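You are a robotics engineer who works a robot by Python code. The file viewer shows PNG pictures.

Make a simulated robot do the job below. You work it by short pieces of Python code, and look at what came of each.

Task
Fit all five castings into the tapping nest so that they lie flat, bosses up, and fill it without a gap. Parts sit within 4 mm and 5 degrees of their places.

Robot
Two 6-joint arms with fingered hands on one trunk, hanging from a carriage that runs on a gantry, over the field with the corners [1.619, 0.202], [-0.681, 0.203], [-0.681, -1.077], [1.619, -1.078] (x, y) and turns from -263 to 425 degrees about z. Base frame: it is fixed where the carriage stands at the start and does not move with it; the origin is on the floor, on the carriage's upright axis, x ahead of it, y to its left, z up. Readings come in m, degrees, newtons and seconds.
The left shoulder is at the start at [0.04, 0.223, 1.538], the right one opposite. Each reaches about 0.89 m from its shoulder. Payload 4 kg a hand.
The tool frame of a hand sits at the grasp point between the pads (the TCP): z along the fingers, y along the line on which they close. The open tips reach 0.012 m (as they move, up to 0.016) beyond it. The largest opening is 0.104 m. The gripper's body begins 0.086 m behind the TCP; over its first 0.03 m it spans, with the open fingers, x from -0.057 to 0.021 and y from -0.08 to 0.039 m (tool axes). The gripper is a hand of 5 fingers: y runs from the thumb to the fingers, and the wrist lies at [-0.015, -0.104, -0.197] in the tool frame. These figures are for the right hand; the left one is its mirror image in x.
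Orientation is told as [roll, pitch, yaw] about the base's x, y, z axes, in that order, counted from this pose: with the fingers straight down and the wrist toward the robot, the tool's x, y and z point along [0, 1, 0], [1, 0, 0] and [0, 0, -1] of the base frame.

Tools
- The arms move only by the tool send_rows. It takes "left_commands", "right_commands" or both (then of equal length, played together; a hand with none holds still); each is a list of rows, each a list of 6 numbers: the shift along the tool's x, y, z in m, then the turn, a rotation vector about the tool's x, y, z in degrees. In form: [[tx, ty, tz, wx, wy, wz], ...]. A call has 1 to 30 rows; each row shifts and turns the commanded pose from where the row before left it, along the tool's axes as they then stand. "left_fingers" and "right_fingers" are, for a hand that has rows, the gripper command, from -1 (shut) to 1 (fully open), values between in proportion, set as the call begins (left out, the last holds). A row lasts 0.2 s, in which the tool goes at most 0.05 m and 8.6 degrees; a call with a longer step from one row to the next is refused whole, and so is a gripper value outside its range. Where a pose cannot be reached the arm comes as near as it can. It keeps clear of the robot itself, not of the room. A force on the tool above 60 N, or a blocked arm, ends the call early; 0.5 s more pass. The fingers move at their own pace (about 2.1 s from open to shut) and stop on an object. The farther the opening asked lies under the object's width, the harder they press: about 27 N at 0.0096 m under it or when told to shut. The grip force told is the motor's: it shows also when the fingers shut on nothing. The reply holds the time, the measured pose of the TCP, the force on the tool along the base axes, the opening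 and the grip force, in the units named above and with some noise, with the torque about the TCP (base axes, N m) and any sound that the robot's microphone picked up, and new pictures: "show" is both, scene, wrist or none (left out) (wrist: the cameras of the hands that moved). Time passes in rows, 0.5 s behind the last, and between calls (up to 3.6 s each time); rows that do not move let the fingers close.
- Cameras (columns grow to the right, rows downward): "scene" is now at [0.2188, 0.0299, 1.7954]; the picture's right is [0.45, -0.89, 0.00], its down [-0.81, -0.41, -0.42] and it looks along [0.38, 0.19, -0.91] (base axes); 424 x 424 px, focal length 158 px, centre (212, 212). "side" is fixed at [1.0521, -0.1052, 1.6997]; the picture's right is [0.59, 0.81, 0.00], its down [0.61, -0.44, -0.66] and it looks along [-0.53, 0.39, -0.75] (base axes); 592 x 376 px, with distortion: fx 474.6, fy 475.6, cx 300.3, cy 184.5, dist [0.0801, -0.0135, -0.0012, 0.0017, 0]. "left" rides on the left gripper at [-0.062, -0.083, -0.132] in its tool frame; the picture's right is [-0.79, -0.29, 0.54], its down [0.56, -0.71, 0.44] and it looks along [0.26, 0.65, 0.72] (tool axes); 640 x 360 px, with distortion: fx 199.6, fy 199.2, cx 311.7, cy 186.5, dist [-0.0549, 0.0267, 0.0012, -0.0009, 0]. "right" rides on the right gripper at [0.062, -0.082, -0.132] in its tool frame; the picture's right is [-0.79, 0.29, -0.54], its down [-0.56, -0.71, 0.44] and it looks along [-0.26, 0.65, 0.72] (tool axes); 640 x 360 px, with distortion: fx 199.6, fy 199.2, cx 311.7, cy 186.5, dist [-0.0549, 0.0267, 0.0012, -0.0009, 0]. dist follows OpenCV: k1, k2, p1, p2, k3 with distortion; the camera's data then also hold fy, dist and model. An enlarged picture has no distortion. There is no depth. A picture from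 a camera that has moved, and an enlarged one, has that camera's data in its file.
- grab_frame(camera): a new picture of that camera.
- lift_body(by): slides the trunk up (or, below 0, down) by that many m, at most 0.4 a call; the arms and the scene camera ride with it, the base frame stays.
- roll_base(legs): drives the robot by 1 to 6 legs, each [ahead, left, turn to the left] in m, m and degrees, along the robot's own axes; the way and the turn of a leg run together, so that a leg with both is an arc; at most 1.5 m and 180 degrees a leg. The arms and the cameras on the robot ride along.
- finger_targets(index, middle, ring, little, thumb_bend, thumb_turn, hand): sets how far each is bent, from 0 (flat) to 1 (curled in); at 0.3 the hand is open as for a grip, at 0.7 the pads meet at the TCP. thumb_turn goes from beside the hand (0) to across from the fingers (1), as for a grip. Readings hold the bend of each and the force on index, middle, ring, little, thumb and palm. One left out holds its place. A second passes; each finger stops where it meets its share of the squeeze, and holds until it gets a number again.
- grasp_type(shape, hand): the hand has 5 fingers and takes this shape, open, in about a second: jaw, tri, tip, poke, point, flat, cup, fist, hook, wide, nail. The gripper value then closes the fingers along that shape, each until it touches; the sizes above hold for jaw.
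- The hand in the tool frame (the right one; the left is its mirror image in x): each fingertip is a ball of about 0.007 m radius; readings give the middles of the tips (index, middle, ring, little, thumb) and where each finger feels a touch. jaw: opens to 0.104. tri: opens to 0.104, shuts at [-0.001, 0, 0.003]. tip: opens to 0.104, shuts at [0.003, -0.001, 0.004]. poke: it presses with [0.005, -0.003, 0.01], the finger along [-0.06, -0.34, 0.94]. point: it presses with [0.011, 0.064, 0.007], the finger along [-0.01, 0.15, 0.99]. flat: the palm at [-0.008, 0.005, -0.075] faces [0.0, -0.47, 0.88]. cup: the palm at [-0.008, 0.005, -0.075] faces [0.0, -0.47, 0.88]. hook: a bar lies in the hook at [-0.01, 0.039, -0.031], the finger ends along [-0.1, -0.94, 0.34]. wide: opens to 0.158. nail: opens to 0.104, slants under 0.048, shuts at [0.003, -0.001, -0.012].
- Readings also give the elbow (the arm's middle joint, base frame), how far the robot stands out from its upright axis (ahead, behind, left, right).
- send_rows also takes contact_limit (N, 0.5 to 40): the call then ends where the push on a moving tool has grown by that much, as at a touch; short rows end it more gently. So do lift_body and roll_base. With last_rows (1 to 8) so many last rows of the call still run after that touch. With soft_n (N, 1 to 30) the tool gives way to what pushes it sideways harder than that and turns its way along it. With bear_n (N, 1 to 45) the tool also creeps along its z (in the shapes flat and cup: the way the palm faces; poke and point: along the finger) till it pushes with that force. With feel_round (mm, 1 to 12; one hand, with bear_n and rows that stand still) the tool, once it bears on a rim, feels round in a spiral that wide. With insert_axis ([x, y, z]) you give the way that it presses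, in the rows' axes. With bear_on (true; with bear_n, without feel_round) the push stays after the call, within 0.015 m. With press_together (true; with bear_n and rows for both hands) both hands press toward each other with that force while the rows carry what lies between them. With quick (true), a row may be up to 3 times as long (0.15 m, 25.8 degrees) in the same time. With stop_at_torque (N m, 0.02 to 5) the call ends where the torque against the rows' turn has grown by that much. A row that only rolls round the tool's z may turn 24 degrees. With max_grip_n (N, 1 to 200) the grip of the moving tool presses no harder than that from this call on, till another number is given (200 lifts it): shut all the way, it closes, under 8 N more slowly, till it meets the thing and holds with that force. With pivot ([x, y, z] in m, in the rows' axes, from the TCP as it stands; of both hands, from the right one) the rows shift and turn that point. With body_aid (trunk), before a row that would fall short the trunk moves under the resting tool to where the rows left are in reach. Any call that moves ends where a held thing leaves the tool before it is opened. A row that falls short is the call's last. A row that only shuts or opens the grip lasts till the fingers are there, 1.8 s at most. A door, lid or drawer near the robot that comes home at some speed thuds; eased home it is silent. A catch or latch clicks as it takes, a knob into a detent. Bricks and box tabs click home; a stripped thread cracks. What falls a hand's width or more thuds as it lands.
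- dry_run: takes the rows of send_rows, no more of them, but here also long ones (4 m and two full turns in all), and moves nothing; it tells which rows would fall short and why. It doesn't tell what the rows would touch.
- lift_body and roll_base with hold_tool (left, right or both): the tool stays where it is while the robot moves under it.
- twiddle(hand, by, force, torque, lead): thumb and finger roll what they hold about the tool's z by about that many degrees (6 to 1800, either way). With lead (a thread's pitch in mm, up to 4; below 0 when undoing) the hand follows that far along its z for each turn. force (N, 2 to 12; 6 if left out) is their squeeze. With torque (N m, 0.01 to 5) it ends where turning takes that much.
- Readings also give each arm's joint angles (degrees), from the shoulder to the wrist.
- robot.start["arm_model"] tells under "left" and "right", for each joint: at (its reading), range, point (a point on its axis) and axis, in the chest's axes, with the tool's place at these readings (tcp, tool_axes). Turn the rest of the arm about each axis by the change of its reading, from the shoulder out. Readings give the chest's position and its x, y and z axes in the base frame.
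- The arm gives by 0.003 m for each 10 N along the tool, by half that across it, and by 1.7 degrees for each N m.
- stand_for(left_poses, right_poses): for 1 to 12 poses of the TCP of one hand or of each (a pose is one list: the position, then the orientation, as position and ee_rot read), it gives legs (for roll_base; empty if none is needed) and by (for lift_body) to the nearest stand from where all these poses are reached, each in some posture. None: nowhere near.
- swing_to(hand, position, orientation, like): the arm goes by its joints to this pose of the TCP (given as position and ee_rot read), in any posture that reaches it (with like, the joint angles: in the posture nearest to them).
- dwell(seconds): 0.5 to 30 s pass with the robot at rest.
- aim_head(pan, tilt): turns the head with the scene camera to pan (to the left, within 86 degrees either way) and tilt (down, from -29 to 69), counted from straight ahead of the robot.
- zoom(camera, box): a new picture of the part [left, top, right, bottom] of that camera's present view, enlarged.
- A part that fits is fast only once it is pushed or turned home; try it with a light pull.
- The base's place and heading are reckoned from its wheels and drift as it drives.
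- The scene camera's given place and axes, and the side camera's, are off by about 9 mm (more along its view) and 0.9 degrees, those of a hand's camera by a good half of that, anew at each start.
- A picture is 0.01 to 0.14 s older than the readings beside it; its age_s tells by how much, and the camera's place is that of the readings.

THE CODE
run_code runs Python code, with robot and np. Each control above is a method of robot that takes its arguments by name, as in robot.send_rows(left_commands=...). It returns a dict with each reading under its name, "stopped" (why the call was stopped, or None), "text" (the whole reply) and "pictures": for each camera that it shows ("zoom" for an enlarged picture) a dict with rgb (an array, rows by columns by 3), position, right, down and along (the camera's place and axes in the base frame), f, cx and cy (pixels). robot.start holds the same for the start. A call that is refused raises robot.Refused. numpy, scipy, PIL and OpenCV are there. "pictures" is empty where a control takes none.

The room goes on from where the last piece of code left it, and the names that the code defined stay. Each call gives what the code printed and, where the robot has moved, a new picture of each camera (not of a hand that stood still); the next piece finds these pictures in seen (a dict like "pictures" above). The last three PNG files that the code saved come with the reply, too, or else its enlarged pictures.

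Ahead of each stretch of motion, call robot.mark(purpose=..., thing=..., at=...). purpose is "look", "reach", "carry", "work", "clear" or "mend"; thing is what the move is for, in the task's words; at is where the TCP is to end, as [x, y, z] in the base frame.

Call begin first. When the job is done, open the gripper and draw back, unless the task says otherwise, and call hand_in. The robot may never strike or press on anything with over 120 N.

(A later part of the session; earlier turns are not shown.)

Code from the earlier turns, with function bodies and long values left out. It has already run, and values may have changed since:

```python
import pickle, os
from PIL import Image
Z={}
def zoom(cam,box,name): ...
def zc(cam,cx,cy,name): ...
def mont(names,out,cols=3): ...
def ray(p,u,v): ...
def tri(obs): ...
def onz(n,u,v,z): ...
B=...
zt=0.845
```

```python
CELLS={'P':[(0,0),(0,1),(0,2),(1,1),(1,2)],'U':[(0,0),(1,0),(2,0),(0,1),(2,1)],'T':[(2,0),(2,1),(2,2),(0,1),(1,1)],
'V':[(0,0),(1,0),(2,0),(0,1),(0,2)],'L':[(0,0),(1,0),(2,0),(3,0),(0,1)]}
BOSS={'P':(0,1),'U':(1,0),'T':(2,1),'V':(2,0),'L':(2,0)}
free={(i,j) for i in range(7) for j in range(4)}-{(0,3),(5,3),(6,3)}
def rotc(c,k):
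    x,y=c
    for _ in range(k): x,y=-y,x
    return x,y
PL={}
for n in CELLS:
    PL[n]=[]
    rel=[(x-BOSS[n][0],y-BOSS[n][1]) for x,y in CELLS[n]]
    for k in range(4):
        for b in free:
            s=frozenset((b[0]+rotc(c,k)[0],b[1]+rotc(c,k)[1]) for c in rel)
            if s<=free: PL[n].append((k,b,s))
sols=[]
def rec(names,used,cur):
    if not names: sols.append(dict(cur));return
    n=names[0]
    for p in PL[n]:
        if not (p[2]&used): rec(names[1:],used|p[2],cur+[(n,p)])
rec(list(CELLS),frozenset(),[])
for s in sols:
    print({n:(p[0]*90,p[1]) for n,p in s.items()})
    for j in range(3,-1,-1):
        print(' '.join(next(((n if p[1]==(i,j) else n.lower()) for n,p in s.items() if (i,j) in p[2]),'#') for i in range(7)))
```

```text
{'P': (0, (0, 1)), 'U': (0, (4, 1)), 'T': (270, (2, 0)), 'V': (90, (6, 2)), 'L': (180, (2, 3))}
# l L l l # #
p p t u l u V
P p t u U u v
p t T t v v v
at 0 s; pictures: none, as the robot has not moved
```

```python
zoom('right',[0,180,160,330],'r_n1'); zoom('right',[85,75,245,185],'r_n2'); zoom('left',[370,62,540,172],'l_n'); zc('side',345,245,'s_n3'); zc('side',310,270,'s_n4')
src=r'''
import numpy as np, cv2
from PIL import Image
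from scipy.spatial.transform import Rotation as Rot
from scipy.optimize import least_squares
from scipy.ndimage import map_coordinates, gaussian_filter
OUT={'P':[(0,0),(1,0),(1,1),(2,1),(2,3),(0,3)],
'U':[(0,0),(3,0),(3,2),(2,2),(2,1),(1,1),(1,2),(0,2)],
'T':[(0,1),(2,1),(2,0),(3,0),(3,3),(2,3),(2,2),(0,2)],
'V':[(0,0),(3,0),(3,1),(1,1),(1,3),(0,3)],
'L':[(0,0),(4,0),(4,1),(1,1),(1,2),(0,2)]}
BOSS={'P':(0,1),'U':(1,0),'T':(2,1),'V':(2,0),'L':(2,0)}
NEST=[(0,0),(7,0),(7,3),(5,3),(5,4),(1,4),(1,3),(0,3)]
def insetdir(poly):
    P=np.array(poly,float);d=np.roll(P,-1,0)-P;d/=np.linalg.norm(d,axis=1)[:,None]
    n=np.c_[-d[:,1],d[:,0]]
    return n+np.roll(n,1,0)
INS={k:insetdir(v) for k,v in OUT.items()}; INSN=insetdir(NEST)
def outline(k,p):
    return (np.array(OUT[k],float)-np.array(BOSS[k])-0.5)*p['c']+INS[k]*p['g']
def nest_in(p):
    return (np.array(NEST,float)-[3.5,2])*p['c']-INSN*p['e']
def rect(a,b): return np.array([(-a,-b),(a,-b),(a,b),(-a,b)])
def Rz(t):
    c,s=np.cos(t),np.sin(t);return np.array([[c,-s,0],[s,c,0],[0,0,1]])
def rv(v): return cv2.Rodrigues(np.array(v,float))[0]
def poly_edges(P,z,n,m=0.002):
    Q=np.roll(P,-1,0);D=Q-P;L=np.linalg.norm(D,axis=1)[:,None];U=D/L
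    t=np.linspace(0,1,n)[None,:,None]
    X=(P+U*m)[:,None,:]+t*(D-2*m*U)[:,None,:]
    X=X.reshape(-1,2);T=np.repeat(U,n,0)
    return np.c_[X,np.full(len(X),z)],np.c_[T,np.zeros(len(T))]
def circ(r,z,n):
    a=np.arange(n)*2*np.pi/n
    return np.c_[r*np.cos(a),r*np.sin(a),np.full(n,z)],np.c_[-np.sin(a),np.cos(a),np.zeros(n)]
def model(k,p):
    # local points, tangents, kinds.  origin of a part: boss axis at the underside
    if k=='N':
        zf=p['tp'];zt=zf+p['hw']
        a=3.5*p['c']+p['e']+p['w'];b=2*p['c']+p['e']+p['w']
        L=[poly_edges(nest_in(p),zt,12)+('ntop',),poly_edges(rect(a,b),zt,16)+('otop',),poly_edges(rect(p['pa'],p['pb']),zf,16)+('ptop',),
           poly_edges(rect(a,b),zf,12)+('obot',),poly_edges(nest_in(p),zf,8)+('nbot',)]
    else:
        O=outline(k,p)
        L=[poly_edges(O,p['h'],8)+('top',),poly_edges(O,0,6)+('bot',),circ(p['r'],p['h']+p['hb'],20)+('boss',),circ(p['rh'],p['h']+p['hb'],12)+('hole',),circ(p['r'],p['h'],16)+('foot',)]
    return np.vstack([l[0] for l in L]),np.vstack([l[1] for l in L]),np.concatenate([[l[2]]*len(l[0]) for l in L])
def inpoly(P,X):
    x,y=X[...,0],X[...,1];ins=np.zeros(x.shape,bool)
    for (x1,y1),(x2,y2) in zip(P,np.roll(P,-1,0)):
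        if abs(y1-y2)<1e-9: continue
        ins^=((y1>y)!=(y2>y))&(x<(x2-x1)*(y-y1)/(y2-y1)+x1)
    return ins
def inside(k,p,X):
    z=X[...,2]
    if k=='N':
        a=3.5*p['c']+p['e']+p['w'];b=2*p['c']+p['e']+p['w']
        return (z<p['tp']+p['hw'])&(z>0)&(abs(X[...,0])<a)&(abs(X[...,1])<b)&~inpoly(nest_in(p),X)
    return ((z>0)&(z<p['h'])&inpoly(outline(k,p),X))|((z>0)&(z<p['h']+p['hb'])&(np.hypot(X[...,0],X[...,1])<p['r']))
def campose(v,p):
    pic=v['pic'];R=np.array([pic['right'],pic['down'],pic['along']]).T
    U,_,Vt=np.linalg.svd(R);R=U@Vt;o=np.array(pic['position'])
    c=v['cam']
    o=o+R@p[c+'_t'];R=R@rv(p[c+'_r'])
    s=v.get('shot')
    if s and s+'_t' in p: o=o+p[s+'_t'];R=rv(p[s+'_r'])@R
    st=v.get('stand')
    if st and c!='side' and st in p:
        d=p[st];Q=Rz(d[2]);c0=np.array([0.6,0.3,0]);o=Q@(o-c0)+c0+[d[0],d[1],0];R=Q@R
    return o,R
def proj(v,oR,X):
    o,R=oR;Y=(X-o)@R;pic=v['pic'];z=np.maximum(Y[:,2],1e-3)
    x=Y[:,0]/z;y=Y[:,1]/z
    if 'dist' in pic:
        k1,k2,p1,p2,k3=pic['dist'];r2=x*x+y*y;f=1+k1*r2+k2*r2*r2
        x,y=x*f+2*p1*x*y+p2*(r2+2*x*x),y*f+p1*(r2+2*y*y)+2*p2*x*y
    return np.c_[x*pic['f']+pic['cx']-0.5,y*pic.get('fy',pic['f'])+pic['cy']-0.5]
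def objpose(name,p):
    q=p[name]
    if len(q)==3:
        z=p['zt']+(p['tp'] if name.endswith('_in') else 0)
        return np.array([q[0],q[1],z]),Rz(q[2])
    return np.array(q[:3]),rv([q[4],q[5],0])@Rz(q[3])
def world(name,p,cache=None):
    k=name[0]
    if cache is not None and k in cache: X,T,K=cache[k]
    else:
        X,T,K=model(k,p)
        if cache is not None: cache[k]=(X,T,K)
    t,R=objpose(name,p);return X@R.T+t,T@R.T,K
def visible(v,name,p):
    oR=campose(v,p);X,T,K=world(name,p)
    D=oR[0]-X;D/=np.linalg.norm(D,axis=1)[:,None]
    S=X[:,None,:]+D[:,None,:]*np.arange(0.0008,0.07,0.0008)[None,:,None]
    vis=np.ones(len(X),bool)
    for o in v['objs']:
        t,R=objpose(o,p);vis&=~inside(o[0],p,(S-t)@R).any(1)
    uv=proj(v,oR,X);H,W=v['pic']['rgb'].shape[:2]
    vis&=(uv[:,0]>6)&(uv[:,0]<W-7)&(uv[:,1]>6)&(uv[:,1]<H-7)&(((X-oR[0])@oR[1])[:,2]>0.02)
    if 'mask' in v:
        vis&=v['mask'][np.clip(uv[:,1].astype(int),0,H-1),np.clip(uv[:,0].astype(int),0,W-1)]==0
    return vis
KW={'top':1,'bot':0.4,'boss':1,'hole':0.6,'foot':0.3,'ntop':1,'otop':1,'ptop':0.7,'obot':0.4,'nbot':0.3}
def match(v,p,rng_mm):
    if 'sm' not in v:
        v['sm']=gaussian_filter(np.sqrt(v['pic']['rgb'].astype(float)+5),(0.8,0.8,0))
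    im=v['sm'];oR=campose(v,p);M=[]
    for name in v.get('fit',v['objs']):
        vis=visible(v,name,p);idx=np.where(vis)[0]
        if not len(idx): continue
        X,T,K=world(name,p);X,T,K=X[idx],T[idx],K[idx]
        uv=proj(v,oR,X);t=proj(v,oR,X+T*1e-4)-uv;t/=np.linalg.norm(t,axis=1)[:,None];n=np.c_[-t[:,1],t[:,0]]
        Y=(X-oR[0])@oR[1];ppm=v['pic']['f']/Y[:,2]/1000
        rp=np.maximum(rng_mm*ppm,2.0)
        s=np.linspace(-1,1,41)[None,:]*rp[:,None]
        def samp(ss):
            acc=0
            for a in (-1.5,0,1.5):
                Q=uv[:,None,:]+ss[...,None]*n[:,None,:]+a*t[:,None,:]
                acc=acc+np.stack([map_coordinates(im[...,c],[Q[...,1],Q[...,0]],order=1,mode='nearest') for c in range(3)],-1)
            return acc/3
        G=np.linalg.norm(samp(s+0.7)-samp(s-0.7),axis=-1)
        Gw=G*np.exp(-0.5*(np.linspace(-1,1,41)/0.9)**2)
        pk=np.zeros_like(G,bool);pk[:,1:-1]=(G[:,1:-1]>=G[:,:-2])&(G[:,1:-1]>=G[:,2:])
        j=np.argmax(Gw*pk,1);ar=np.arange(len(j));ok=pk[ar,j]&(G[ar,j]>0.3)
        tgt=uv+s[ar,j][:,None]*n
        sig=np.hypot(0.5,0.25*ppm)
        w=np.array([KW[k] for k in K])*np.minimum(G[ar,j]/0.8,1)/sig*v.get('w',1)
        M.append((name,idx[ok],tgt[ok],n[ok],w[ok],ppm[ok]))
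    return M
def pack(p,free): return np.concatenate([np.atleast_1d(p[k]) for k in free])
def unpack(p,free,x):
    q=dict(p);i=0
    for k in free:
        n=np.size(p[k]);q[k]=x[i] if np.ndim(p[k])==0 else x[i:i+n].copy();i+=n
    return q
def fit(views,p,free,priors,rngs=(3,2,1.2,0.8),verbose=True,extra=None):
    for rng in rngs:
        MM=[match(v,p,rng) for v in views]
        def res(x):
            q=unpack(p,free,x);r=[];cache={};wc={}
            for v,M in zip(views,MM):
                oR=campose(v,q)
                for name,idx,tgt,n,w,ppm in M:
                    if name not in wc: wc[name]=world(name,q,cache)[0]
                    e=((proj(v,oR,wc[name][idx])-tgt)*n).sum(1)*w
                    c=max(1.0,rng*1.0)
                    r.append(np.sign(e)*c*np.sqrt(np.log1p((e/c)**2))*0.5)
            for k,(m,s) in priors.items():
                if k in free: r.append(np.atleast_1d((q[k]-m)/s))
            if extra: r.append(extra(q))
            return np.concatenate(r)
        x0=pack(p,free)
        sol=least_squares(lambda d:res(x0+d*1e-3),np.zeros(len(x0)),method='lm',max_nfev=8*(len(x0)+1),diff_step=None)
        p=unpack(p,free,x0+sol.x*1e-3)
    try: sd=np.sqrt(np.diag(np.linalg.inv(sol.jac.T@sol.jac)))*1e-3
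    except Exception: sd=np.full(len(x0),np.nan)
    SD=unpack(p,free,sd)
    if verbose:
        for v,M in zip(views,MM):
            oR=campose(v,p);s=v['name']+': '
            for name,idx,tgt,n,w,ppm in M:
                if len(idx): e=((proj(v,oR,world(name,p)[0][idx])-tgt)*n).sum(1)/ppm;s+='%s n=%d med=%.2f; '%(name,len(idx),np.median(abs(e)))
            print(s)
    return p,{k:SD[k] for k in free}
def draw(v,p,scale=1):
    im=cv2.resize(v['pic']['rgb'],None,fx=scale,fy=scale,interpolation=cv2.INTER_CUBIC).copy();oR=campose(v,p)
    for name in v['objs']:
        vis=visible(v,name,p);X,T,K=world(name,p)
        for (u,w),k in zip((proj(v,oR,X[vis])+0.5)*scale-0.5,K[vis]):
            cv2.circle(im,(int(round(u*16)),int(round(w*16))),16,(255,0,0) if k in('top','ntop','otop','boss','hole','ptop') else (0,255,0),-1,cv2.LINE_AA,4)
    return im
def montage(ims,out,cols=3):
    w=max(i.shape[1] for i in ims);h=max(i.shape[0] for i in ims);rows=(len(ims)+cols-1)//cols
    M=Image.new('RGB',(w*cols,h*rows))
    for k,i in enumerate(ims): M.paste(Image.fromarray(i),((k%cols)*w,(k//cols)*h))
    M.save(out)
'''
open('vis.py','w').write(src); exec(src)
d2r=np.pi/180
p=dict(c=0.024,g=0.001,h=0.012,hb=0.024,r=0.010,rh=0.0045,zt=0.833,tp=0.008,hw=0.010,w=0.012,e=0.001,pa=0.125,pb=0.075,
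 P=np.array([0.923,0.329,14*d2r]),U=np.array([0.806,0.475,-7*d2r]),T=np.array([0.511,0.506,-3*d2r]),V=np.array([0.315,0.327,-51*d2r]),L=np.array([0.462,0.18,36*d2r]),N=np.array([0.624,0.275,0.]))
for c in ('side','scene','left','right'): p[c+'_t']=np.zeros(3);p[c+'_r']=np.zeros(3)
CAM={'s':'side','c':'scene','l':'left','r':'right'}
def V_(n,objs,**k): return dict(name=n,pic=Z[n],cam=CAM[n[0]],objs=objs,**k)
# hand picked points for a first solution: (picture,object,kind,index,u,v)
pts=[]
for k,o in B.items():
    for n,u,v in o: pts.append((n,k,'boss',0,u,v))
def add(n,k,kind,d):
    for i,(u,v) in d.items(): pts.append((n,k,kind,i,u,v))
add('s_P','P','top',{5:(282,76),4:(420,166),3:(347,285),2:(275,233),1:(234,292),0:(168,249)})
add('s_P','P','bot',{0:(162,265),1:(229,313),3:(343,302)})
add('s_U','U','top',{0:(183,133),7:(286,78),6:(329,123),4:(326,208),3:(384,181),2:(428,229),1:(321,287)})
add('s_T','T','top',{0:(201,129),7:(244,109),5:(365,156),4:(398,188),3:(259,259),2:(225,225),1:(271,202)})
add('s_V','V','top',{0:(246,130),5:(404,157),4:(392,191),3:(281,173),2:(250,245),1:(196,240)})
add('s_L','L','top',{2:(399,214),1:(381,251),5:(191,106),4:(246,117)})
add('c_2','L','top',{2:(335,243),1:(356,241),0:(371,334),5:(323,342),4:(321,319),3:(345,315)})
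add('c_2','V','top',{0:(86,364),5:(78,291),4:(101,288),3:(107,335)})
add('l_V','V','top',{0:(421,286),5:(172,182),4:(183,137),3:(342,193),2:(357,85)})
add('l_L','L','top',{1:(201,133),2:(188,180),3:(525,193),4:(509,257)})
add('l_T','T','top',{3:(384,64),2:(414,114),1:(350,153),0:(413,285),7:(348,320),6:(288,186),5:(225,214),4:(202,159)})
add('r_P','P','top',{4:(254,66),5:(201,125),0:(422,260),1:(439,229),3:(390,155)})
add('r_P','P','bot',{5:(196,160),0:(414,292)})
add('s_n1','N','ntop',{0:(138,197),7:(301,102),6:(337,139),5:(387,111),4:(562,292),3:(512,323)})
add('s_n1','N','otop',{0:(91,189),3:(356,37)}); add('s_n1','N','ptop',{0:(2,183),3:(311,7)})
add('s_n2','N','ntop',{1:(221,205),2:(394,89)}); add('s_n2','N','otop',{1:(217,251),2:(492,63)}); add('s_n2','N','ptop',{1:(218,367),2:(547,136)})
add('r_n','N','ntop',{0:(222,242),1:(385,99),6:(144,162),3:(278,80)}); add('r_n','N','ptop',{0:(218,328),2:(314,29),1:(420,104)})
add('l_nest','N','ptop',{0:(521,171),1:(249,45),2:(121,144),3:(302,303)}); add('l_nest','N','ntop',{6:(283,213),3:(203,153),0:(421,165)})
add('c_n','N','ptop',{0:(221,335),1:(321,143),2:(208,96),3:(99,280)})
def corner(k,kind,i,q):
    t,R=objpose(k,q)
    if kind=='boss': X=[0,0,q['h']+q['hb']]
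    elif kind=='top': X=[*outline(k,q)[i],q['h']]
    elif kind=='bot': X=[*outline(k,q)[i],0]
    elif kind=='ntop': X=[*nest_in(q)[i],q['tp']+q['hw']]
    elif kind=='otop': X=[*rect(3.5*q['c']+q['e']+q['w'],2*q['c']+q['e']+q['w'])[i],q['tp']+q['hw']]
    elif kind=='ptop': X=[*rect(q['pa'],q['pb'])[i],q['tp']]
    return R@np.array(X)+t
PRI={}
for c,s in (('side',1),('scene',1),('left',.55),('right',.55)):
    PRI[c+'_t']=(0,np.array([.005,.005,.008])*s);PRI[c+'_r']=(0,0.55*d2r*s)
fr=['c','g','h','hb','zt','tp','hw','w','e','pa','pb','P','U','T','V','L','N']+list(PRI)
def res0(x):
    q=unpack(p,fr,x);r=[]
    for n,k,kind,i,u,v in pts:
        vw=V_(n,[]);r.append((proj(vw,campose(vw,q),corner(k,kind,i,q)[None])[0]-[u,v])/1.5)
    for k,(m,s) in PRI.items(): r.append((q[k]-m)/s)
    return np.concatenate(r)
sol=least_squares(res0,pack(p,fr),x_scale=1e-3,loss='soft_l1')
p=unpack(p,fr,sol.x)
for k in fr: print(k,np.round(p[k],4))
r=res0(sol.x)[:2*len(pts)].reshape(-1,2)*1.5
print([(pts[i][:4],r[i].round(1)) for i in range(len(pts)) if np.linalg.norm(r[i])>3])
```

```text
r_n1 {'position': array([0.5368, 0.1305, 1.1134]), 'right': array([ 0.2899, -0.7884,  0.5426]), 'down': array([-0.706 , -0.5589, -0.4349]), 'along': array([ 0.6462, -0.257 , -0.7186]), 'f': 464.1, 'cx': 854.9, 'cy': 16.2, 'age_s': 0.028, 'rgb': (358, 640, 3)}
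r_n2 {'position': array([0.5368, 0.1305, 1.1134]), 'right': array([ 0.2899, -0.7884,  0.5426]), 'down': array([-0.706 , -0.5589, -0.4349]), 'along': array([ 0.6462, -0.257 , -0.7186]), 'f': 629.3, 'cx': 791.1, 'cy': 363.1, 'age_s': 0.028, 'rgb': (358, 640, 3)}
l_n {'position': array([0.3255, 0.4339, 1.2278]), 'right': array([-0.2881, -0.7889, -0.5428]), 'down': array([-0.7061,  0.5579, -0.4362]), 'along': array([ 0.6469,  0.2576, -0.7178]), 'f': 625.4, 'cx': -140.0, 'cy': 404.1, 'age_s': 0.024, 'rgb': (358, 640, 3)}
s_n3 {'position': array([ 1.0521, -0.1052,  1.6997]), 'right': array([0.5901, 0.8073, 0.    ]), 'down': array([ 0.608 , -0.4444, -0.658 ]), 'along': array([-0.5312,  0.3883, -0.753 ]), 'f': 2877.3, 'cx': 26.3, 'cy': -175.4, 'age_s': 0.105, 'rgb': (380, 592, 3)}
s_n4 {'position': array([ 1.0521, -0.1052,  1.6997]), 'right': array([0.5901, 0.8073, 0.    ]), 'down': array([ 0.608 , -0.4444, -0.658 ]), 'along': array([-0.5312,  0.3883, -0.753 ]), 'f': 2870.2, 'cx': 237.7, 'cy': -324.6, 'age_s': 0.105, 'rgb': (380, 592, 3)}
c 0.0241
g 0.0009
h 0.0122
hb 0.0226
zt 0.8562
tp 0.007
hw 0.0189
w 0.0108
e 0.0006
pa 0.125
pb 0.0714
P [0.915  0.3134 0.257 ]
U [ 0.8     0.4588 -0.121 ]
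T [ 0.5062  0.4906 -0.0582]
V [ 0.313   0.3101 -0.8766]
L [0.4544 0.1637 0.6336]
N [0.6258 0.2532 0.0041]
side_t [-0.0096 -0.001  -0.0151]
side_r [ 0.0088 -0.0046 -0.0022]
scene_t [0.0025 0.0024 0.0082]
scene_r [-0.0011  0.0104  0.003 ]
left_t [0.0009 0.0008 0.0004]
left_r [-0.0076  0.0003 -0.0056]
right_t [-0.0009 -0.0064 -0.0013]
right_r [-0.0082 -0.0057  0.0057]
[(('l_P', 'P', 'boss', 0), array([ 1.9, -2.6])), (('s_L', 'L', 'boss', 0), array([ 3.9, -1.2])), (('s_P', 'P', 'top', 1), array([3. , 3.1])), (('s_P', 'P', 'bot', 3), array([-3.8, -2.2])), (('s_V', 'V', 'top', 2), array([-1.8,  5.5])), (('s_L', 'L', 'top', 1), array([-1.6,  7.1])), (('l_T', 'T', 'top', 2), array([0.8, 3.5])), (('l_T', 'T', 'top', 0), array([1.4, 3.1])), (('s_n1', 'N', 'ntop', 0), array([-6.9, -1.6])), (('s_n1', 'N', 'ntop', 7), array([-5. , -2.8])), (('s_n1', 'N', 'ntop', 3), array([-3.2,  1.9])), (('s_n1', 'N', 'ptop', 0), array([17.1,  0.8])), (('s_n1', 'N', 'ptop', 3), array([18.9, -0.7])), (('s_n2', 'N', 'ntop', 1), array([-2.3,  3.9])), (('s_n2', 'N', 'ntop', 2), array([-3.1,  3.9])), (('s_n2', 'N', 'otop', 1), array([-3.6,  0. ])), (('s_n2', 'N', 'ptop', 1), array([21.2,  0.5])), (('s_n2', 'N', 'ptop', 2), array([22.3, -0.9])), (('r_n', 'N', 'ntop', 0), array([8.4, 3.9])), (('r_n', 'N', 'ntop', 6), array([-0.1, -3.1])), (('r_n', 'N', 'ptop', 0), array([-4.5, -0.5])), (('r_n', 'N', 'ptop', 2), array([-4.9, -2.9])), (('r_n', 'N', 'ptop', 1), array([-1.7, -3.5])), (('l_nest', 'N', 'ptop', 0), array([-11.4,   7.3])), (('l_nest', 'N', 'ptop', 1), array([-3.8,  5.2])), (('l_nest', 'N', 'ptop', 2), array([-6.8,  5.1])), (('l_nest', 'N', 'ptop', 3), array([-12.4,   6.4])), (('l_nest', 'N', 'ntop', 6), array([  3.6, -10.7])), (('l_nest', 'N', 'ntop', 3), array([ 2.4, -9.5])), (('l_nest', 'N', 'ntop',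 0), array([ -1.7, -13.7])), (('c_n', 'N', 'ptop', 0), array([-4.1, -1.3])), (('c_n', 'N', 'ptop', 2), array([-4. , -1.8])), (('c_n', 'N', 'ptop', 3), array([-4.6, -4.4]))]
at 0 s; pictures: l_n.png, s_n3.png, s_n4.png
```

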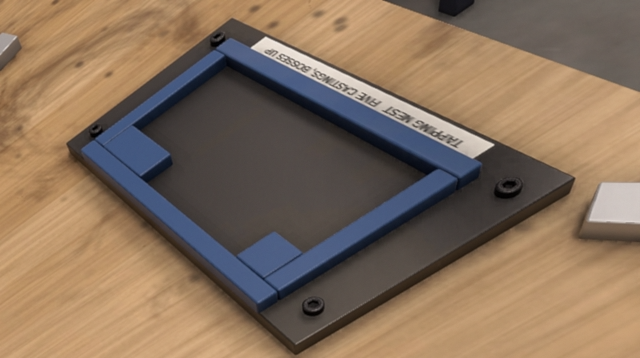

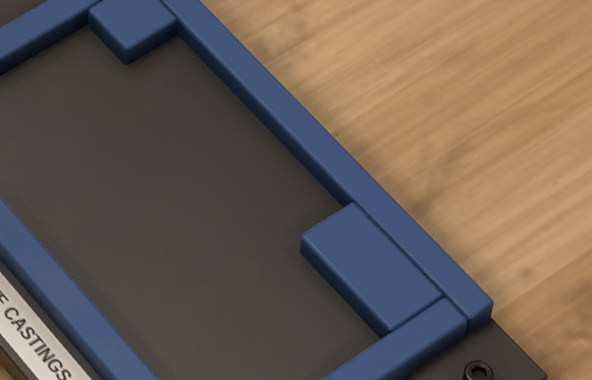

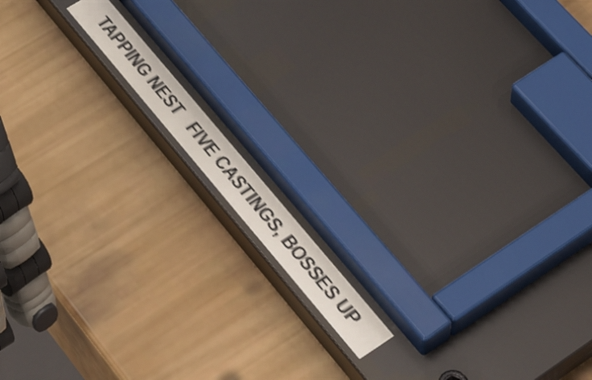

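```python
src=src.replace("poly_edges(rect(p['pa'],p['pb']),zf,16)","poly_edges(rect(p['pa'],p['pb'])+[0,p['py']],zf,16)")
open('vis.py','w').write(src); exec(src)
p['py']=-0.01; fr.insert(0,'py')
def corner(k,kind,i,q):
    t,R=objpose(k,q)
    if kind=='boss': X=[0,0,q['h']+q['hb']]
    elif kind=='top': X=[*outline(k,q)[i],q['h']]
    elif kind=='bot': X=[*outline(k,q)[i],0]
    elif kind=='ntop': X=[*nest_in(q)[i],q['tp']+q['hw']]
    elif kind=='otop': X=[*rect(3.5*q['c']+q['e']+q['w'],2*q['c']+q['e']+q['w'])[i],q['tp']+q['hw']]
    elif kind=='ptop': X=[*(rect(q['pa'],q['pb'])[i]+[0,q['py']]),q['tp']]
    return R@np.array(X)+t
sol=least_squares(res0,pack(p,fr),x_scale=1e-3,loss='soft_l1')
p=unpack(p,fr,sol.x)
for k in fr: print(k,np.round(p[k],4))
r=res0(sol.x)[:2*len(pts)].reshape(-1,2)*1.5
print([(pts[i][:4],r[i].round(1)) for i in range(len(pts)) if np.linalg.norm(r[i])>3])
mL=np.zeros((380,592),np.uint8); cv2.fillPoly(mL,[np.array([(0,0),(190,0),(190,110),(240,160),(270,200),(375,379),(0,379)])],1)
views0=[V_('s_P',['P']),V_('s_U',['U']),V_('s_T',['T']),V_('s_V',['V']),V_('s_L',['L','N'],mask=mL,fit=['L']),V_('s_n1',['N']),V_('s_n2',['N']),V_('s_n3',['N'],w=0.7),V_('s_n4',['N'],w=0.7),
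 V_('c_1',['P','U']),V_('c_2',['T','V','L']),V_('c_n',['N']),V_('l_P',['P']),V_('l_U',['U']),V_('l_T',['T']),V_('l_V',['V']),V_('l_L',['L']),V_('l_n',['N']),V_('r_n1',['N']),V_('r_n2',['N']),V_('r_P',['P'])]
import time;t0=time.time()
fr2=fr+['r','rh']
p,SD=fit(views0,p,fr2,PRI,rngs=(2,1.2,0.8))
print(time.time()-t0)
for k in fr2: print(k,np.round(p[k],4),np.round(SD[k],4))
montage([draw(v,p) for v in views0[:9]],'m1.png');montage([draw(v,p) for v in views0[12:]],'m2.png')
```

```text
py -0.0104
c 0.0242
g 0.001
h 0.0123
hb 0.0227
zt 0.8554
tp 0.01
hw 0.0101
w 0.0113
e 0.0003
pa 0.1247
pb 0.0702
P [0.9156 0.3136 0.259 ]
U [ 0.8008  0.4581 -0.1207]
T [ 0.5071  0.4904 -0.0596]
V [ 0.3132  0.3102 -0.8781]
L [0.4544 0.1637 0.6277]
N [0.6239 0.2572 0.0039]
side_t [-0.0024 -0.0004 -0.0145]
side_r [ 0.0088 -0.0104  0.0007]
scene_t [0.002  0.0028 0.0085]
scene_r [-0.0017  0.0118  0.0071]
left_t [0.0011 0.0009 0.001 ]
left_r [-0.006   0.0007 -0.004 ]
right_t [-0.0004 -0.0034 -0.0031]
right_r [-0.0046 -0.0032  0.0039]
[(('s_P', 'P', 'top', 1), array([2.2, 3.5])), (('s_P', 'P', 'bot', 3), array([-3.5, -2. ])), (('s_V', 'V', 'top', 2), array([-2.3,  6. ])), (('s_L', 'L', 'top', 1), array([-3.8,  7.6])), (('l_T', 'T', 'top', 1), array([-2.9, -1. ])), (('l_T', 'T', 'top', 0), array([1.5, 3.1])), (('l_T', 'T', 'top', 6), array([-0.5, -3.1])), (('s_n1', 'N', 'ntop', 6), array([1.7, 3.6])), (('s_n1', 'N', 'ntop', 5), array([4.1, 0.4])), (('s_n2', 'N', 'ntop', 2), array([-2.4,  2.6])), (('r_n', 'N', 'ntop', 1), array([-4.1,  0.4])), (('r_n', 'N', 'ntop', 6), array([-3.6, -4.5])), (('l_nest', 'N', 'ntop', 0), array([-7.1, -1.5]))]
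s_P: P n=106 med=0.14; 
s_U: U n=105 med=0.12; 
s_T: T n=113 med=0.15; 
s_V: V n=103 med=0.19; 
s_L: L n=72 med=0.16; 
s_n1: N n=170 med=0.14; 
s_n2: N n=106 med=0.14; 
s_n3: N n=141 med=0.13; 
s_n4: N n=106 med=0.14; 
c_1: P n=103 med=0.22; U n=108 med=0.21; 
c_2: T n=129 med=0.18; V n=101 med=0.19; L n=99 med=0.27; 
c_n: N n=263 med=0.20; 
l_P: P n=86 med=0.19; 
l_U: U n=113 med=0.20; 
l_T: T n=123 med=0.16; 
l_V: V n=76 med=0.20; 
l_L: L n=95 med=0.26; 
l_n: N n=269 med=0.19; 
r_n1: N n=86 med=0.21; 
r_n2: N n=127 med=0.16; 
r_P: P n=96 med=0.15; 
14.898066282272339
py -0.0098 0.0002
c 0.0241 0.0001
g 0.0007 0.0
h 0.0137 0.0003
hb 0.0221 0.0002
zt 0.8559 0.0033
tp 0.012 0.0004
hw 0.0097 0.0002
w 0.0115 0.0001
e 0.0005 0.0001
pa 0.1241 0.0008
pb 0.0703 0.0005
P [0.912  0.3135 0.2575] [0.0036 0.0022 0.0049]
U [ 0.798   0.4575 -0.1177] [0.0031 0.0023 0.0047]
T [ 0.5053  0.4907 -0.064 ] [0.0023 0.0023 0.0041]
V [ 0.3121  0.311  -0.8759] [0.0022 0.0019 0.0041]
L [0.4528 0.1643 0.6243] [0.0021 0.0019 0.0044]
N [0.6217 0.2577 0.0011] [0.0024 0.0018 0.0029]
side_t [-0.0033  0.0016 -0.0085] [0.0027 0.0028 0.0053]
side_r [ 0.0127 -0.0097  0.0012] [0.0009 0.002  0.0022]
scene_t [0.0061 0.0095 0.0123] [0.0025 0.0023 0.0044]
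scene_r [0.0032 0.0067 0.0096] [0.0015 0.0019 0.0027]
left_t [0.0003 0.0017 0.0008] [0.002  0.0022 0.0025]
left_r [-0.0055  0.0034 -0.0034] [0.0016 0.0015 0.0022]
right_t [-0.0002 -0.0044 -0.005 ] [0.0019 0.0018 0.0027]
right_r [-0.0073 -0.0043  0.001 ] [0.0018 0.0025 0.0026]
r 0.0098 0.0001
rh 0.0041 0.0001
at 0 s; pictures: m1.png, m2.png
```

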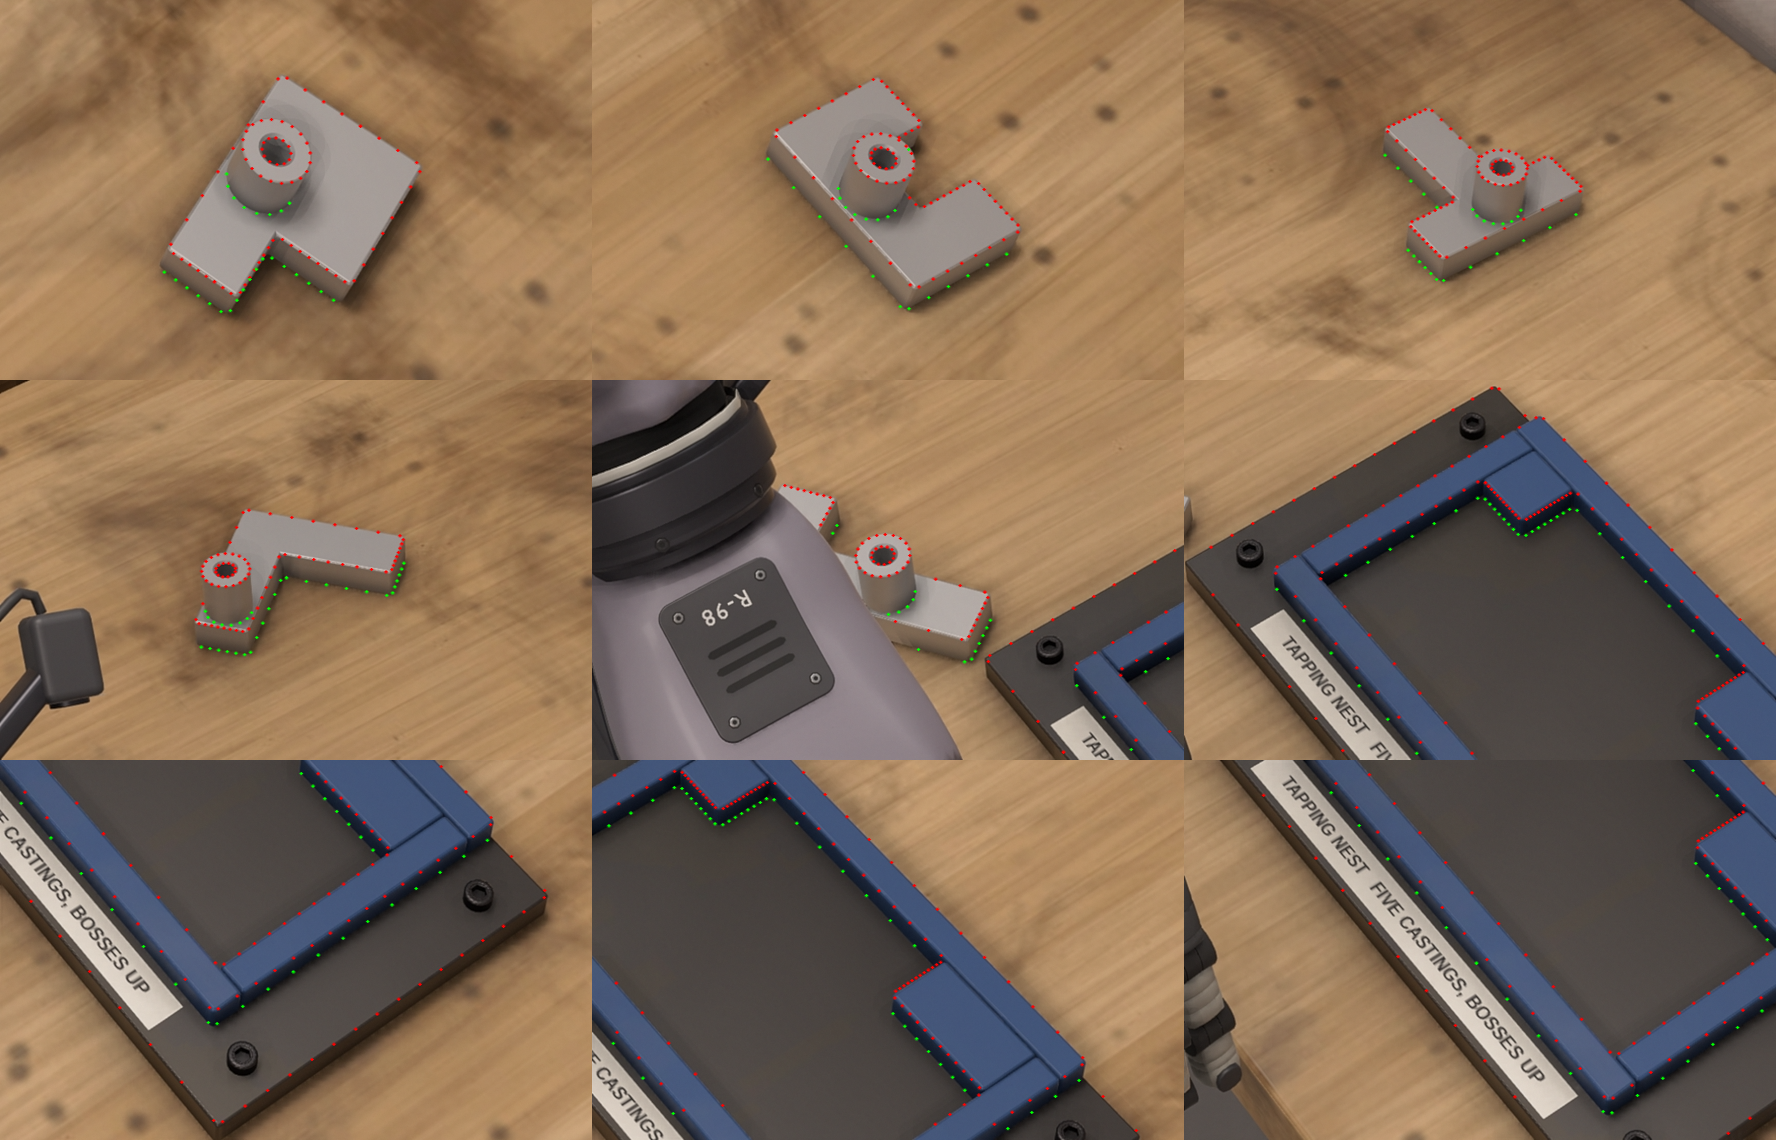

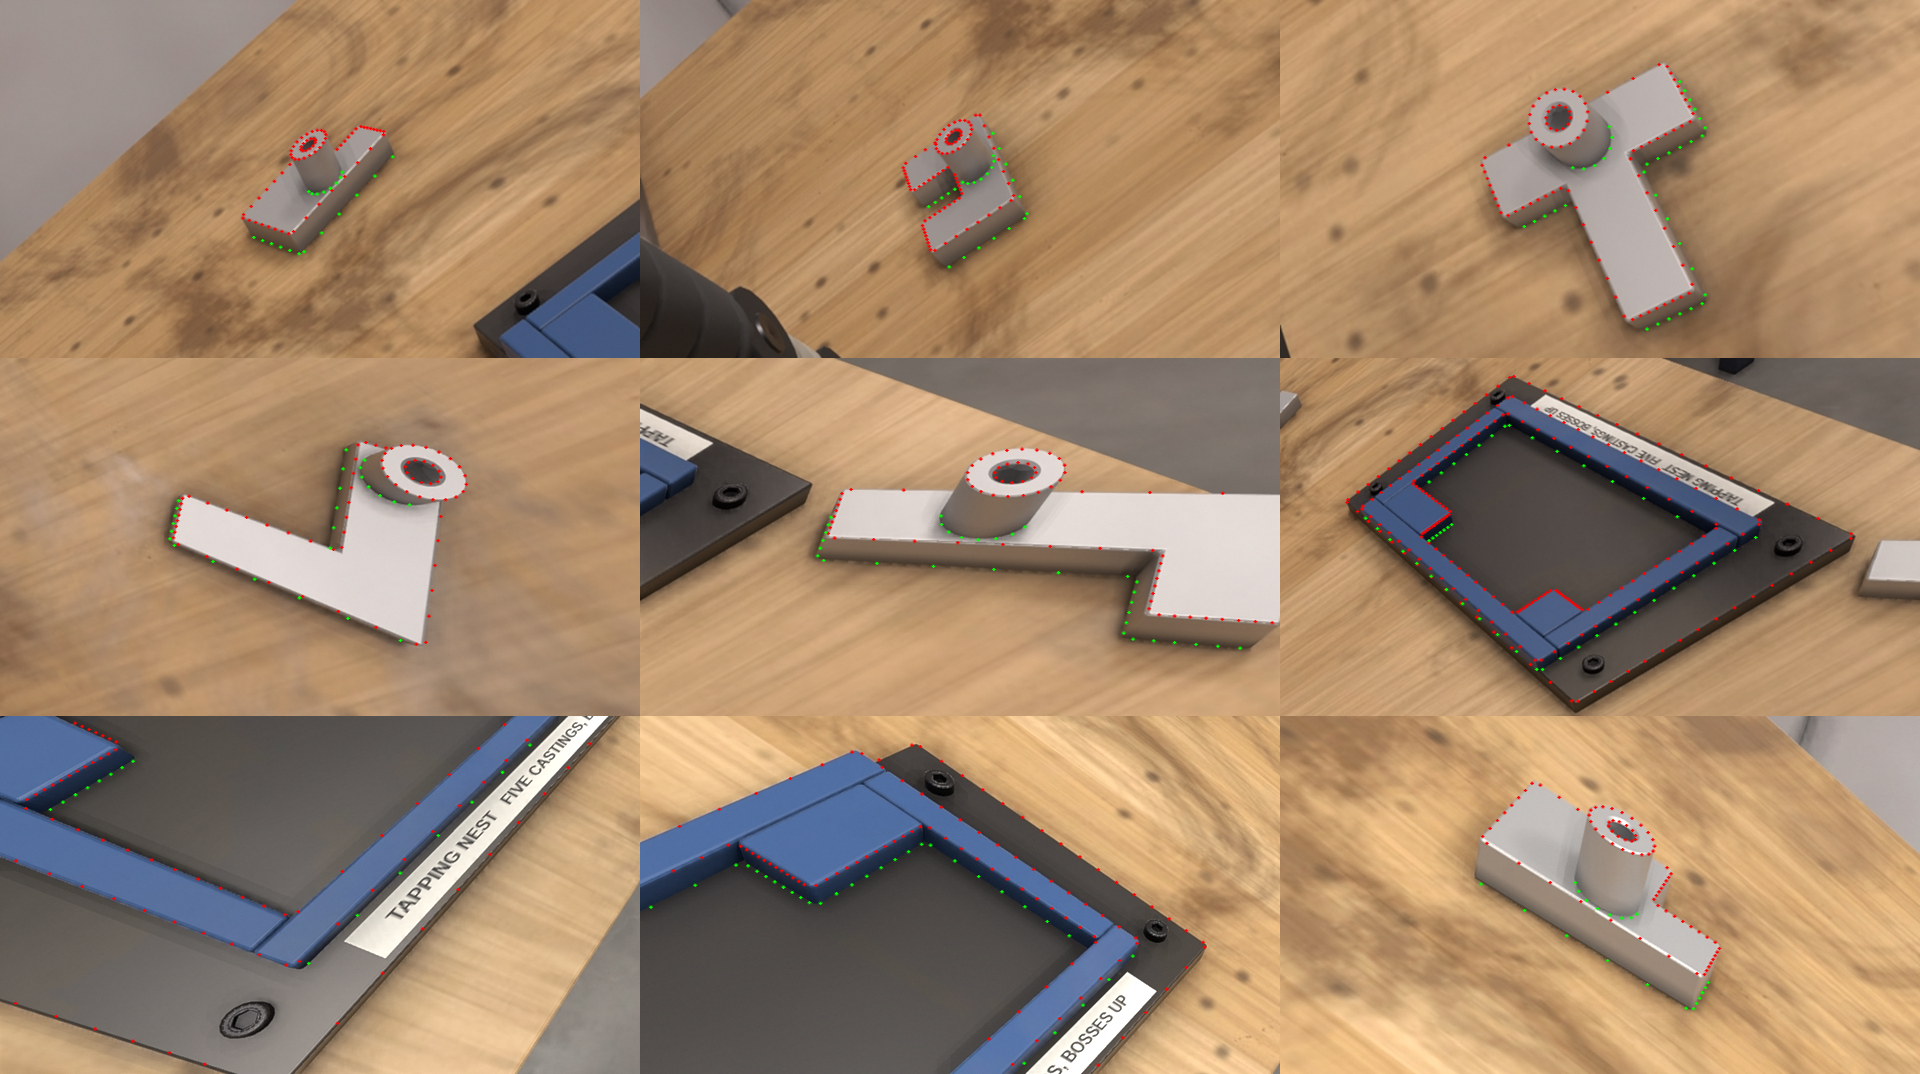

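```python
AM=robot.start['arm_model']
JI=[0,1,3,4,5,6]
def fk(hand,q,full=False):
    m=AM[hand];R=np.eye(3);t=np.zeros(3);P=[];A=[]
    for j in range(7):
        a=np.array(m['axis'][j]);pt=np.array(m['point'][j])
        P.append(R@pt+t);A.append(R@a)
        if j==2: continue
        Q=rv(a/np.linalg.norm(a)*(q[j]-m['at'][j])*d2r)
        t=R@(pt-Q@pt)+t;R=R@Q
    pos=R@np.array(m['tcp'])+t;Rt=R@np.array(m['tool_axes']).T
    return (pos,Rt,np.array(P),np.array(A)) if full else (pos,Rt)
R0=np.array([[0,1,0],[1,0,0],[0,0,-1.]]).T
def Rtool(rpy): return Rot.from_euler('xyz',rpy,degrees=True).as_matrix()@R0
def ik(hand,pos,Rt,q0,it=40):
    q=np.array(q0,float);rg=np.array(AM[hand]['range'])
    for _ in range(it):
        x,R,P,A=fk(hand,q,True)
        e=np.r_[pos-x,0.2*cv2.Rodrigues(Rt@R.T)[0].ravel()]
        if np.linalg.norm(e)<2e-4: return q,True
        J=np.r_[np.cross(A[JI],x-P[JI]).T,0.2*A[JI].T]
        dq=J.T@np.linalg.solve(J@J.T+1e-4*np.eye(6),e)/d2r
        dq*=min(1,20/abs(dq).max())
        q[JI]+=dq;q=np.clip(q,rg[:,0],rg[:,1])
    return q,False
def tochest(st,pos,Rt):
    Q=Rz(st[2]*d2r);return Q.T@(np.array(pos)-[st[0],st[1],st[3]]),Q.T@Rt
SOL={n:(v[0]*90,v[1]) for n,v in sols[0].items()}
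def target(k,p):
    t,R=objpose('N',p);b=SOL[k][1]
    xy=t[:2]+R[:2,:2]@((np.array(b)+0.5-[3.5,2])*p['c'])
    return np.array([xy[0],xy[1],p['N'][2]+SOL[k][0]*d2r])
wrap=lambda a:(a+180)%360-180
for k in 'PUTVL': print(k,p[k][:2],target(k,p)[:2],wrap((target(k,p)[2]-p[k][2])/d2r))
# bench edges / wall
def onz2(pic,cam,u,v,z):
    vw=dict(pic=pic,cam=cam);o,R=campose(vw,p);d=R@np.array([(u-pic['cx'])/pic['f'],(v-pic['cy'])/pic['f'],1]);return o+d*(z-o[2])/d[2]
sp=robot.start['pictures']
for uv in [(322,75),(430,152),(590,277),(327,375),(200,131),(268,33)]: print('side',uv,onz2(sp['side'],'side',*uv,p['zt']))
for uv in [(193,140),(254,162),(186,297),(107,251),(226,150)]: print('scene',uv,onz2(sp['scene'],'scene',*uv,p['zt']))
print('wall corner on floor',onz2(sp['scene'],'scene',228,149,0))
for h in ('left','right'): print(fk(h,robot.start[h+'_joint angles']))
zoom('scene',[0,150,274,424],'c_body')
```

```text
P [0.912  0.3135] [0.5494 0.2456] -14.689555732225273
U [0.798  0.4575] [0.6458 0.2457] 6.807102274439785
T [0.5053 0.4907] [0.5976 0.2215] -86.26925414661156
V [0.3121 0.311 ] [0.6939 0.2698] 140.2453835029421
L [0.4528 0.1643] [0.5975 0.2938] 144.29567839769527
side (322, 75) [0.1126 0.6422 0.8559]
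side (430, 152) [0.5401 0.6606 0.8559]
side (590, 277) [0.988  0.6557 0.8559]
side (327, 375) [0.8288 0.1018 0.8559]
side (200, 131) [0.1196 0.2245 0.8559]
side (268, 33) [-0.1855  0.6422  0.8559]
scene (193, 140) [1.1239 0.6425 0.8559]
scene (254, 162) [1.1251 0.1139 0.8559]
scene (186, 297) [0.115  0.1191 0.8559]
scene (107, 251) [0.1156 0.6467 0.8559]
scene (226, 150) [1.143  0.3545 0.8559]
wall corner on floor [ 2.0315  0.6427 -0.    ]
(array([ 0.4084,  0.4958, -0.4427]), array([[ 0.0003,  1.    ,  0.0009],
       [ 1.    , -0.0003, -0.0015],
       [-0.0015,  0.0009, -1.    ]]))
(array([ 0.6198,  0.0692, -0.5576]), array([[ 0.0006,  1.    , -0.001 ],
       [ 1.    , -0.0006, -0.0006],
       [-0.0006, -0.001 , -1.    ]]))
c_body {'position': array([0.2188, 0.0299, 1.7954]), 'right': array([ 0.4537, -0.8912,  0.    ]), 'down': array([-0.808 , -0.4113, -0.4219]), 'along': array([ 0.376 ,  0.1914, -0.9066]), 'f': 244.8, 'cx': 328.1, 'cy': 95.9, 'age_s': 0.026, 'rgb': (424, 424, 3)}
at 0 s; pictures: c_body.png
```

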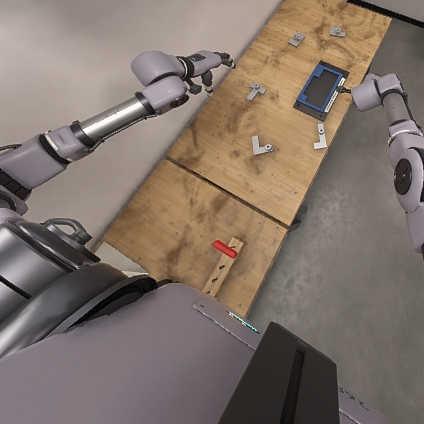

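```python
ZG=0.885
def qual(hand,q):
    x,R,P,A=fk(hand,q,True)
    J=np.r_[np.cross(A[JI],x-P[JI]).T,0.25*A[JI].T]
    s=np.linalg.svd(J,compute_uv=False)[-1]
    rg=np.array(AM[hand]['range'])[JI];mg=np.minimum(q[JI]-rg[:,0],rg[:,1]-q[JI]).min()
    return s,mg
# reach table in the chest frame for the branch the arm is in now
def table(hand,zrel):
    q0=np.array(robot.start[hand+'_joint angles'],float)
    sg=1 if hand=='left' else -1
    q,ok=ik(hand,np.array([0.45,0.15*sg,zrel]),Rtool([0,0,0]),q0,200)
    print(hand,zrel,ok,q.round(0))
    for pos in [(0.35,0.0),(0.45,0.0),(0.55,0.0),(0.35,0.15),(0.45,0.15),(0.55,0.15),(0.65,0.15),(0.45,0.3),(0.55,0.3),(0.45,-0.15),(0.55,-0.15)]:
        P_=np.array([pos[0],pos[1]*sg,zrel]);qq,ok0=ik(hand,P_,Rtool([0,0,0]),q,100);row={}
        for sgn in (1,-1):
            q1=qq
            for y in range(0,151,15):
                q1,ok=ik(hand,P_,Rtool([0,0,y*sgn]),q1,40)
                if not ok: break
                row[y*sgn]=qual(hand,q1)
        print(P_[:2],' '.join(('%2d/%2d'%(row[y][0]*1000,min(99,row[y][1])) if y in row else '  -  ') for y in range(-150,151,15)))
print('            ',' '.join('%5d'%y for y in range(-150,151,15)))
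for z in (-0.6,-0.5,-0.4): table('left',z)
table('right',-0.5)
```

```text
-150  -135  -120  -105   -90   -75   -60   -45   -30   -15     0    15    30    45    60    75    90   105   120   135   150
left -0.6 True [ -5. -18.   0.  86. -19. -44.   2.]
[0.35 0.  ]   -     -     -     -     -     -     -     -     -     -     -     -     -     -     -     -     -     -     -     -     -  
[0.45 0.  ]   -     -     -     -     -     -     -     -     -     -     -     -     -     -     -     -     -     -     -     -     -  
[0.55 0.  ]   -     -     -     -     -     -     -     -     -     -     -     -     -     -     -     -     -     -     -     -     -  
[0.35 0.15]   -   118/ 2 126/ 8 125/15 121/19 116/19 113/17 112/14 112/10 106/ 5 86/ 0   -     -     -     -     -     -     -     -     -     -  
[0.45 0.15] 39/13 57/13 74/15 91/19 107/20 119/20 121/19 118/16 114/12 104/ 8 87/ 5 75/ 2 76/ 1   -     -     -     -     -     -     -     -  
[0.55 0.15]   -     -     -     -   14/21 59/21 84/20 102/18 107/15 96/11 80/ 9 72/ 7 74/ 5 76/ 4 68/ 4 45/ 3   -     -     -     -     -  
[0.65 0.15]   -     -     -     -     -     -     -     -     -   34/14 31/12 19/11   -     -     -     -     -     -     -     -     -  
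[0.45 0.3 ] 18/14 34/13 50/14 66/18 82/25 96/34 104/39 105/38 104/35 105/31 104/27 97/23 92/20 95/17 102/15 109/14 107/14 98/14 85/15 69/15 53/13
[0.55 0.3 ]   -     -     -     -     -    3/18 55/35 78/34 92/32 98/29 97/26 88/23 84/20 85/18 84/17 73/16 49/16   -     -     -     -  
[ 0.45 -0.15]   -     -     -     -     -     -     -     -     -     -     -     -     -     -     -     -     -     -     -     -     -  
[ 0.55 -0.15]   -     -     -     -     -     -     -     -     -     -     -     -     -     -     -     -     -     -     -     -     -  
left -0.5 False [ -5. -23.   0. 105. -20. -62.  -7.]
[0.35 0.  ]   -     -     -     -     -     -     -     -     -     -     -     -     -     -     -     -     -     -     -     -     -  
[0.45 0.  ]   -     -     -     -     -     -     -     -     -     -     -     -     -     -     -     -     -     -     -     -     -  
[0.55 0.  ]   -     -     -     -     -     -     -     -     -     -     -     -     -     -     -     -     -     -     -     -     -  
[0.35 0.15]   -     -     -     -     -     -     -     -     -     -     -     -     -     -     -     -     -     -     -     -     -  
[0.45 0.15]   -     -     -     -     -     -     -     -     -     -     -     -     -     -     -     -     -     -     -     -     -  
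[0.55 0.15]   -     -   40/12 67/14 89/19 108/20 123/19 127/16 125/12 119/ 9 110/ 5 102/ 2 100/ 0   -     -     -     -     -     -     -     -  
[0.65 0.15]   -     -     -     -     -     -   50/20 78/18 97/15 105/12 95/ 9 86/ 7 80/ 6 68/ 5 43/ 4   -     -     -     -     -     -  
[0.45 0.3 ]   -     -     -   99/ 5 108/14 115/24 111/33 106/39 105/36 107/35 111/29 112/23 111/18 112/15 117/13 126/12 132/12 128/12 119/ 5   -     -  
[0.55 0.3 ]   -     -     -   36/14 63/18 83/24 101/32 114/37 119/35 120/31 121/27 117/23 114/20 114/17 116/15 112/14 100/14 83/15 62/14 33/13   -  
[ 0.45 -0.15]   -     -     -     -     -     -     -     -     -     -     -     -     -     -     -     -     -     -     -     -     -  
[ 0.55 -0.15]   -     -     -     -     -     -     -     -     -     -     -     -     -     -     -     -     -     -     -     -     -  
left -0.4 False [  0. -23.   0. 118. -26. -78. -15.]
[0.35 0.  ]   -     -     -     -     -     -     -     -     -     -     -     -     -     -     -     -     -     -     -     -     -  
[0.45 0.  ]   -     -     -     -     -     -     -     -     -     -     -     -     -     -     -     -     -     -     -     -     -  
[0.55 0.  ]   -     -     -     -     -     -     -     -     -     -     -     -     -     -     -     -     -     -     -     -     -  
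[0.35 0.15]   -     -     -     -     -     -     -     -     -     -     -     -     -     -     -     -     -     -     -     -     -  
[0.45 0.15]   -     -     -     -     -     -     -     -     -     -     -     -     -     -     -     -     -     -     -     -     -  
[0.55 0.15]   -     -     -     -   115/ 5 127/11 120/17 117/15 116/10 116/ 5 115/ 1   -     -     -     -     -     -     -     -     -     -  
[0.65 0.15]   -     -     -     -   27/21 66/21 91/19 110/17 124/14 129/10 121/ 7 114/ 4 108/ 3 99/ 2 84/ 1 61/ 2 19/ 2   -     -     -     -  
[0.45 0.3 ]   -     -     -     -   98/ 6 93/17 87/25 82/25 79/22 80/20 84/21 91/22 99/17 106/13 113/10 122/ 9 131/ 9 136/ 1   -     -     -  
[0.55 0.3 ]   -     -     -     -   89/ 5 103/13 114/20 115/26 112/30 112/32 114/28 117/23 121/19 125/16 131/14 131/13 122/13 109/ 5   -     -     -  
[ 0.45 -0.15]   -     -     -     -     -     -     -     -     -     -     -     -     -     -     -     -     -     -     -     -     -  
[ 0.55 -0.15]   -     -     -     -     -     -     -     -     -     -     -     -     -     -     -     -     -     -     -     -     -  
right -0.5 False [170. -23.   0.   2. 114.  14. 172.]
[ 0.35 -0.  ]   -     -     -     -     -     -     -     -     -     -     -     -     -     -     -     -     -     -     -     -     -  
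[ 0.45 -0.  ]   -     -     -     -     -     -     -     -     -     -     -     -     -     -     -     -     -     -     -     -     -  
[ 0.55 -0.  ]   -     -     -     -     -     -     -     -     -     -     -     -     -     -     -     -     -     -     -     -     -  
[ 0.35 -0.15]   -     -     -     -     -     -     -     -     -     -     -     -     -     -     -     -     -     -     -     -     -  
[ 0.45 -0.15]   -     -     -     -     -     -     -     -     -     -     -     -     -     -     -     -     -     -     -     -     -  
[ 0.55 -0.15]   -     -     -     -     -     -     -     -     -     -     -     -     -     -     -     -     -     -     -     -     -  
[ 0.65 -0.15]   -     -     -     -     -     -     -     -     -     -     -     -     -     -     -     -     -     -     -     -     -  
[ 0.45 -0.3 ]   -     -     -     -     -     -     -     -     -     -     -     -     -     -     -     -     -     -     -     -     -  
[ 0.55 -0.3 ]   -     -     -     -     -     -     -     -     -     -     -     -     -     -     -     -     -     -     -     -     -  
[0.45 0.15]   -     -     -     -     -     -     -     -     -     -     -     -     -     -     -     -     -     -     -     -     -  
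[0.55 0.15]   -     -     -     -     -     -     -     -     -     -     -     -     -     -     -     -     -     -     -     -     -
at 0 s; pictures: none, as the robot has not moved
```

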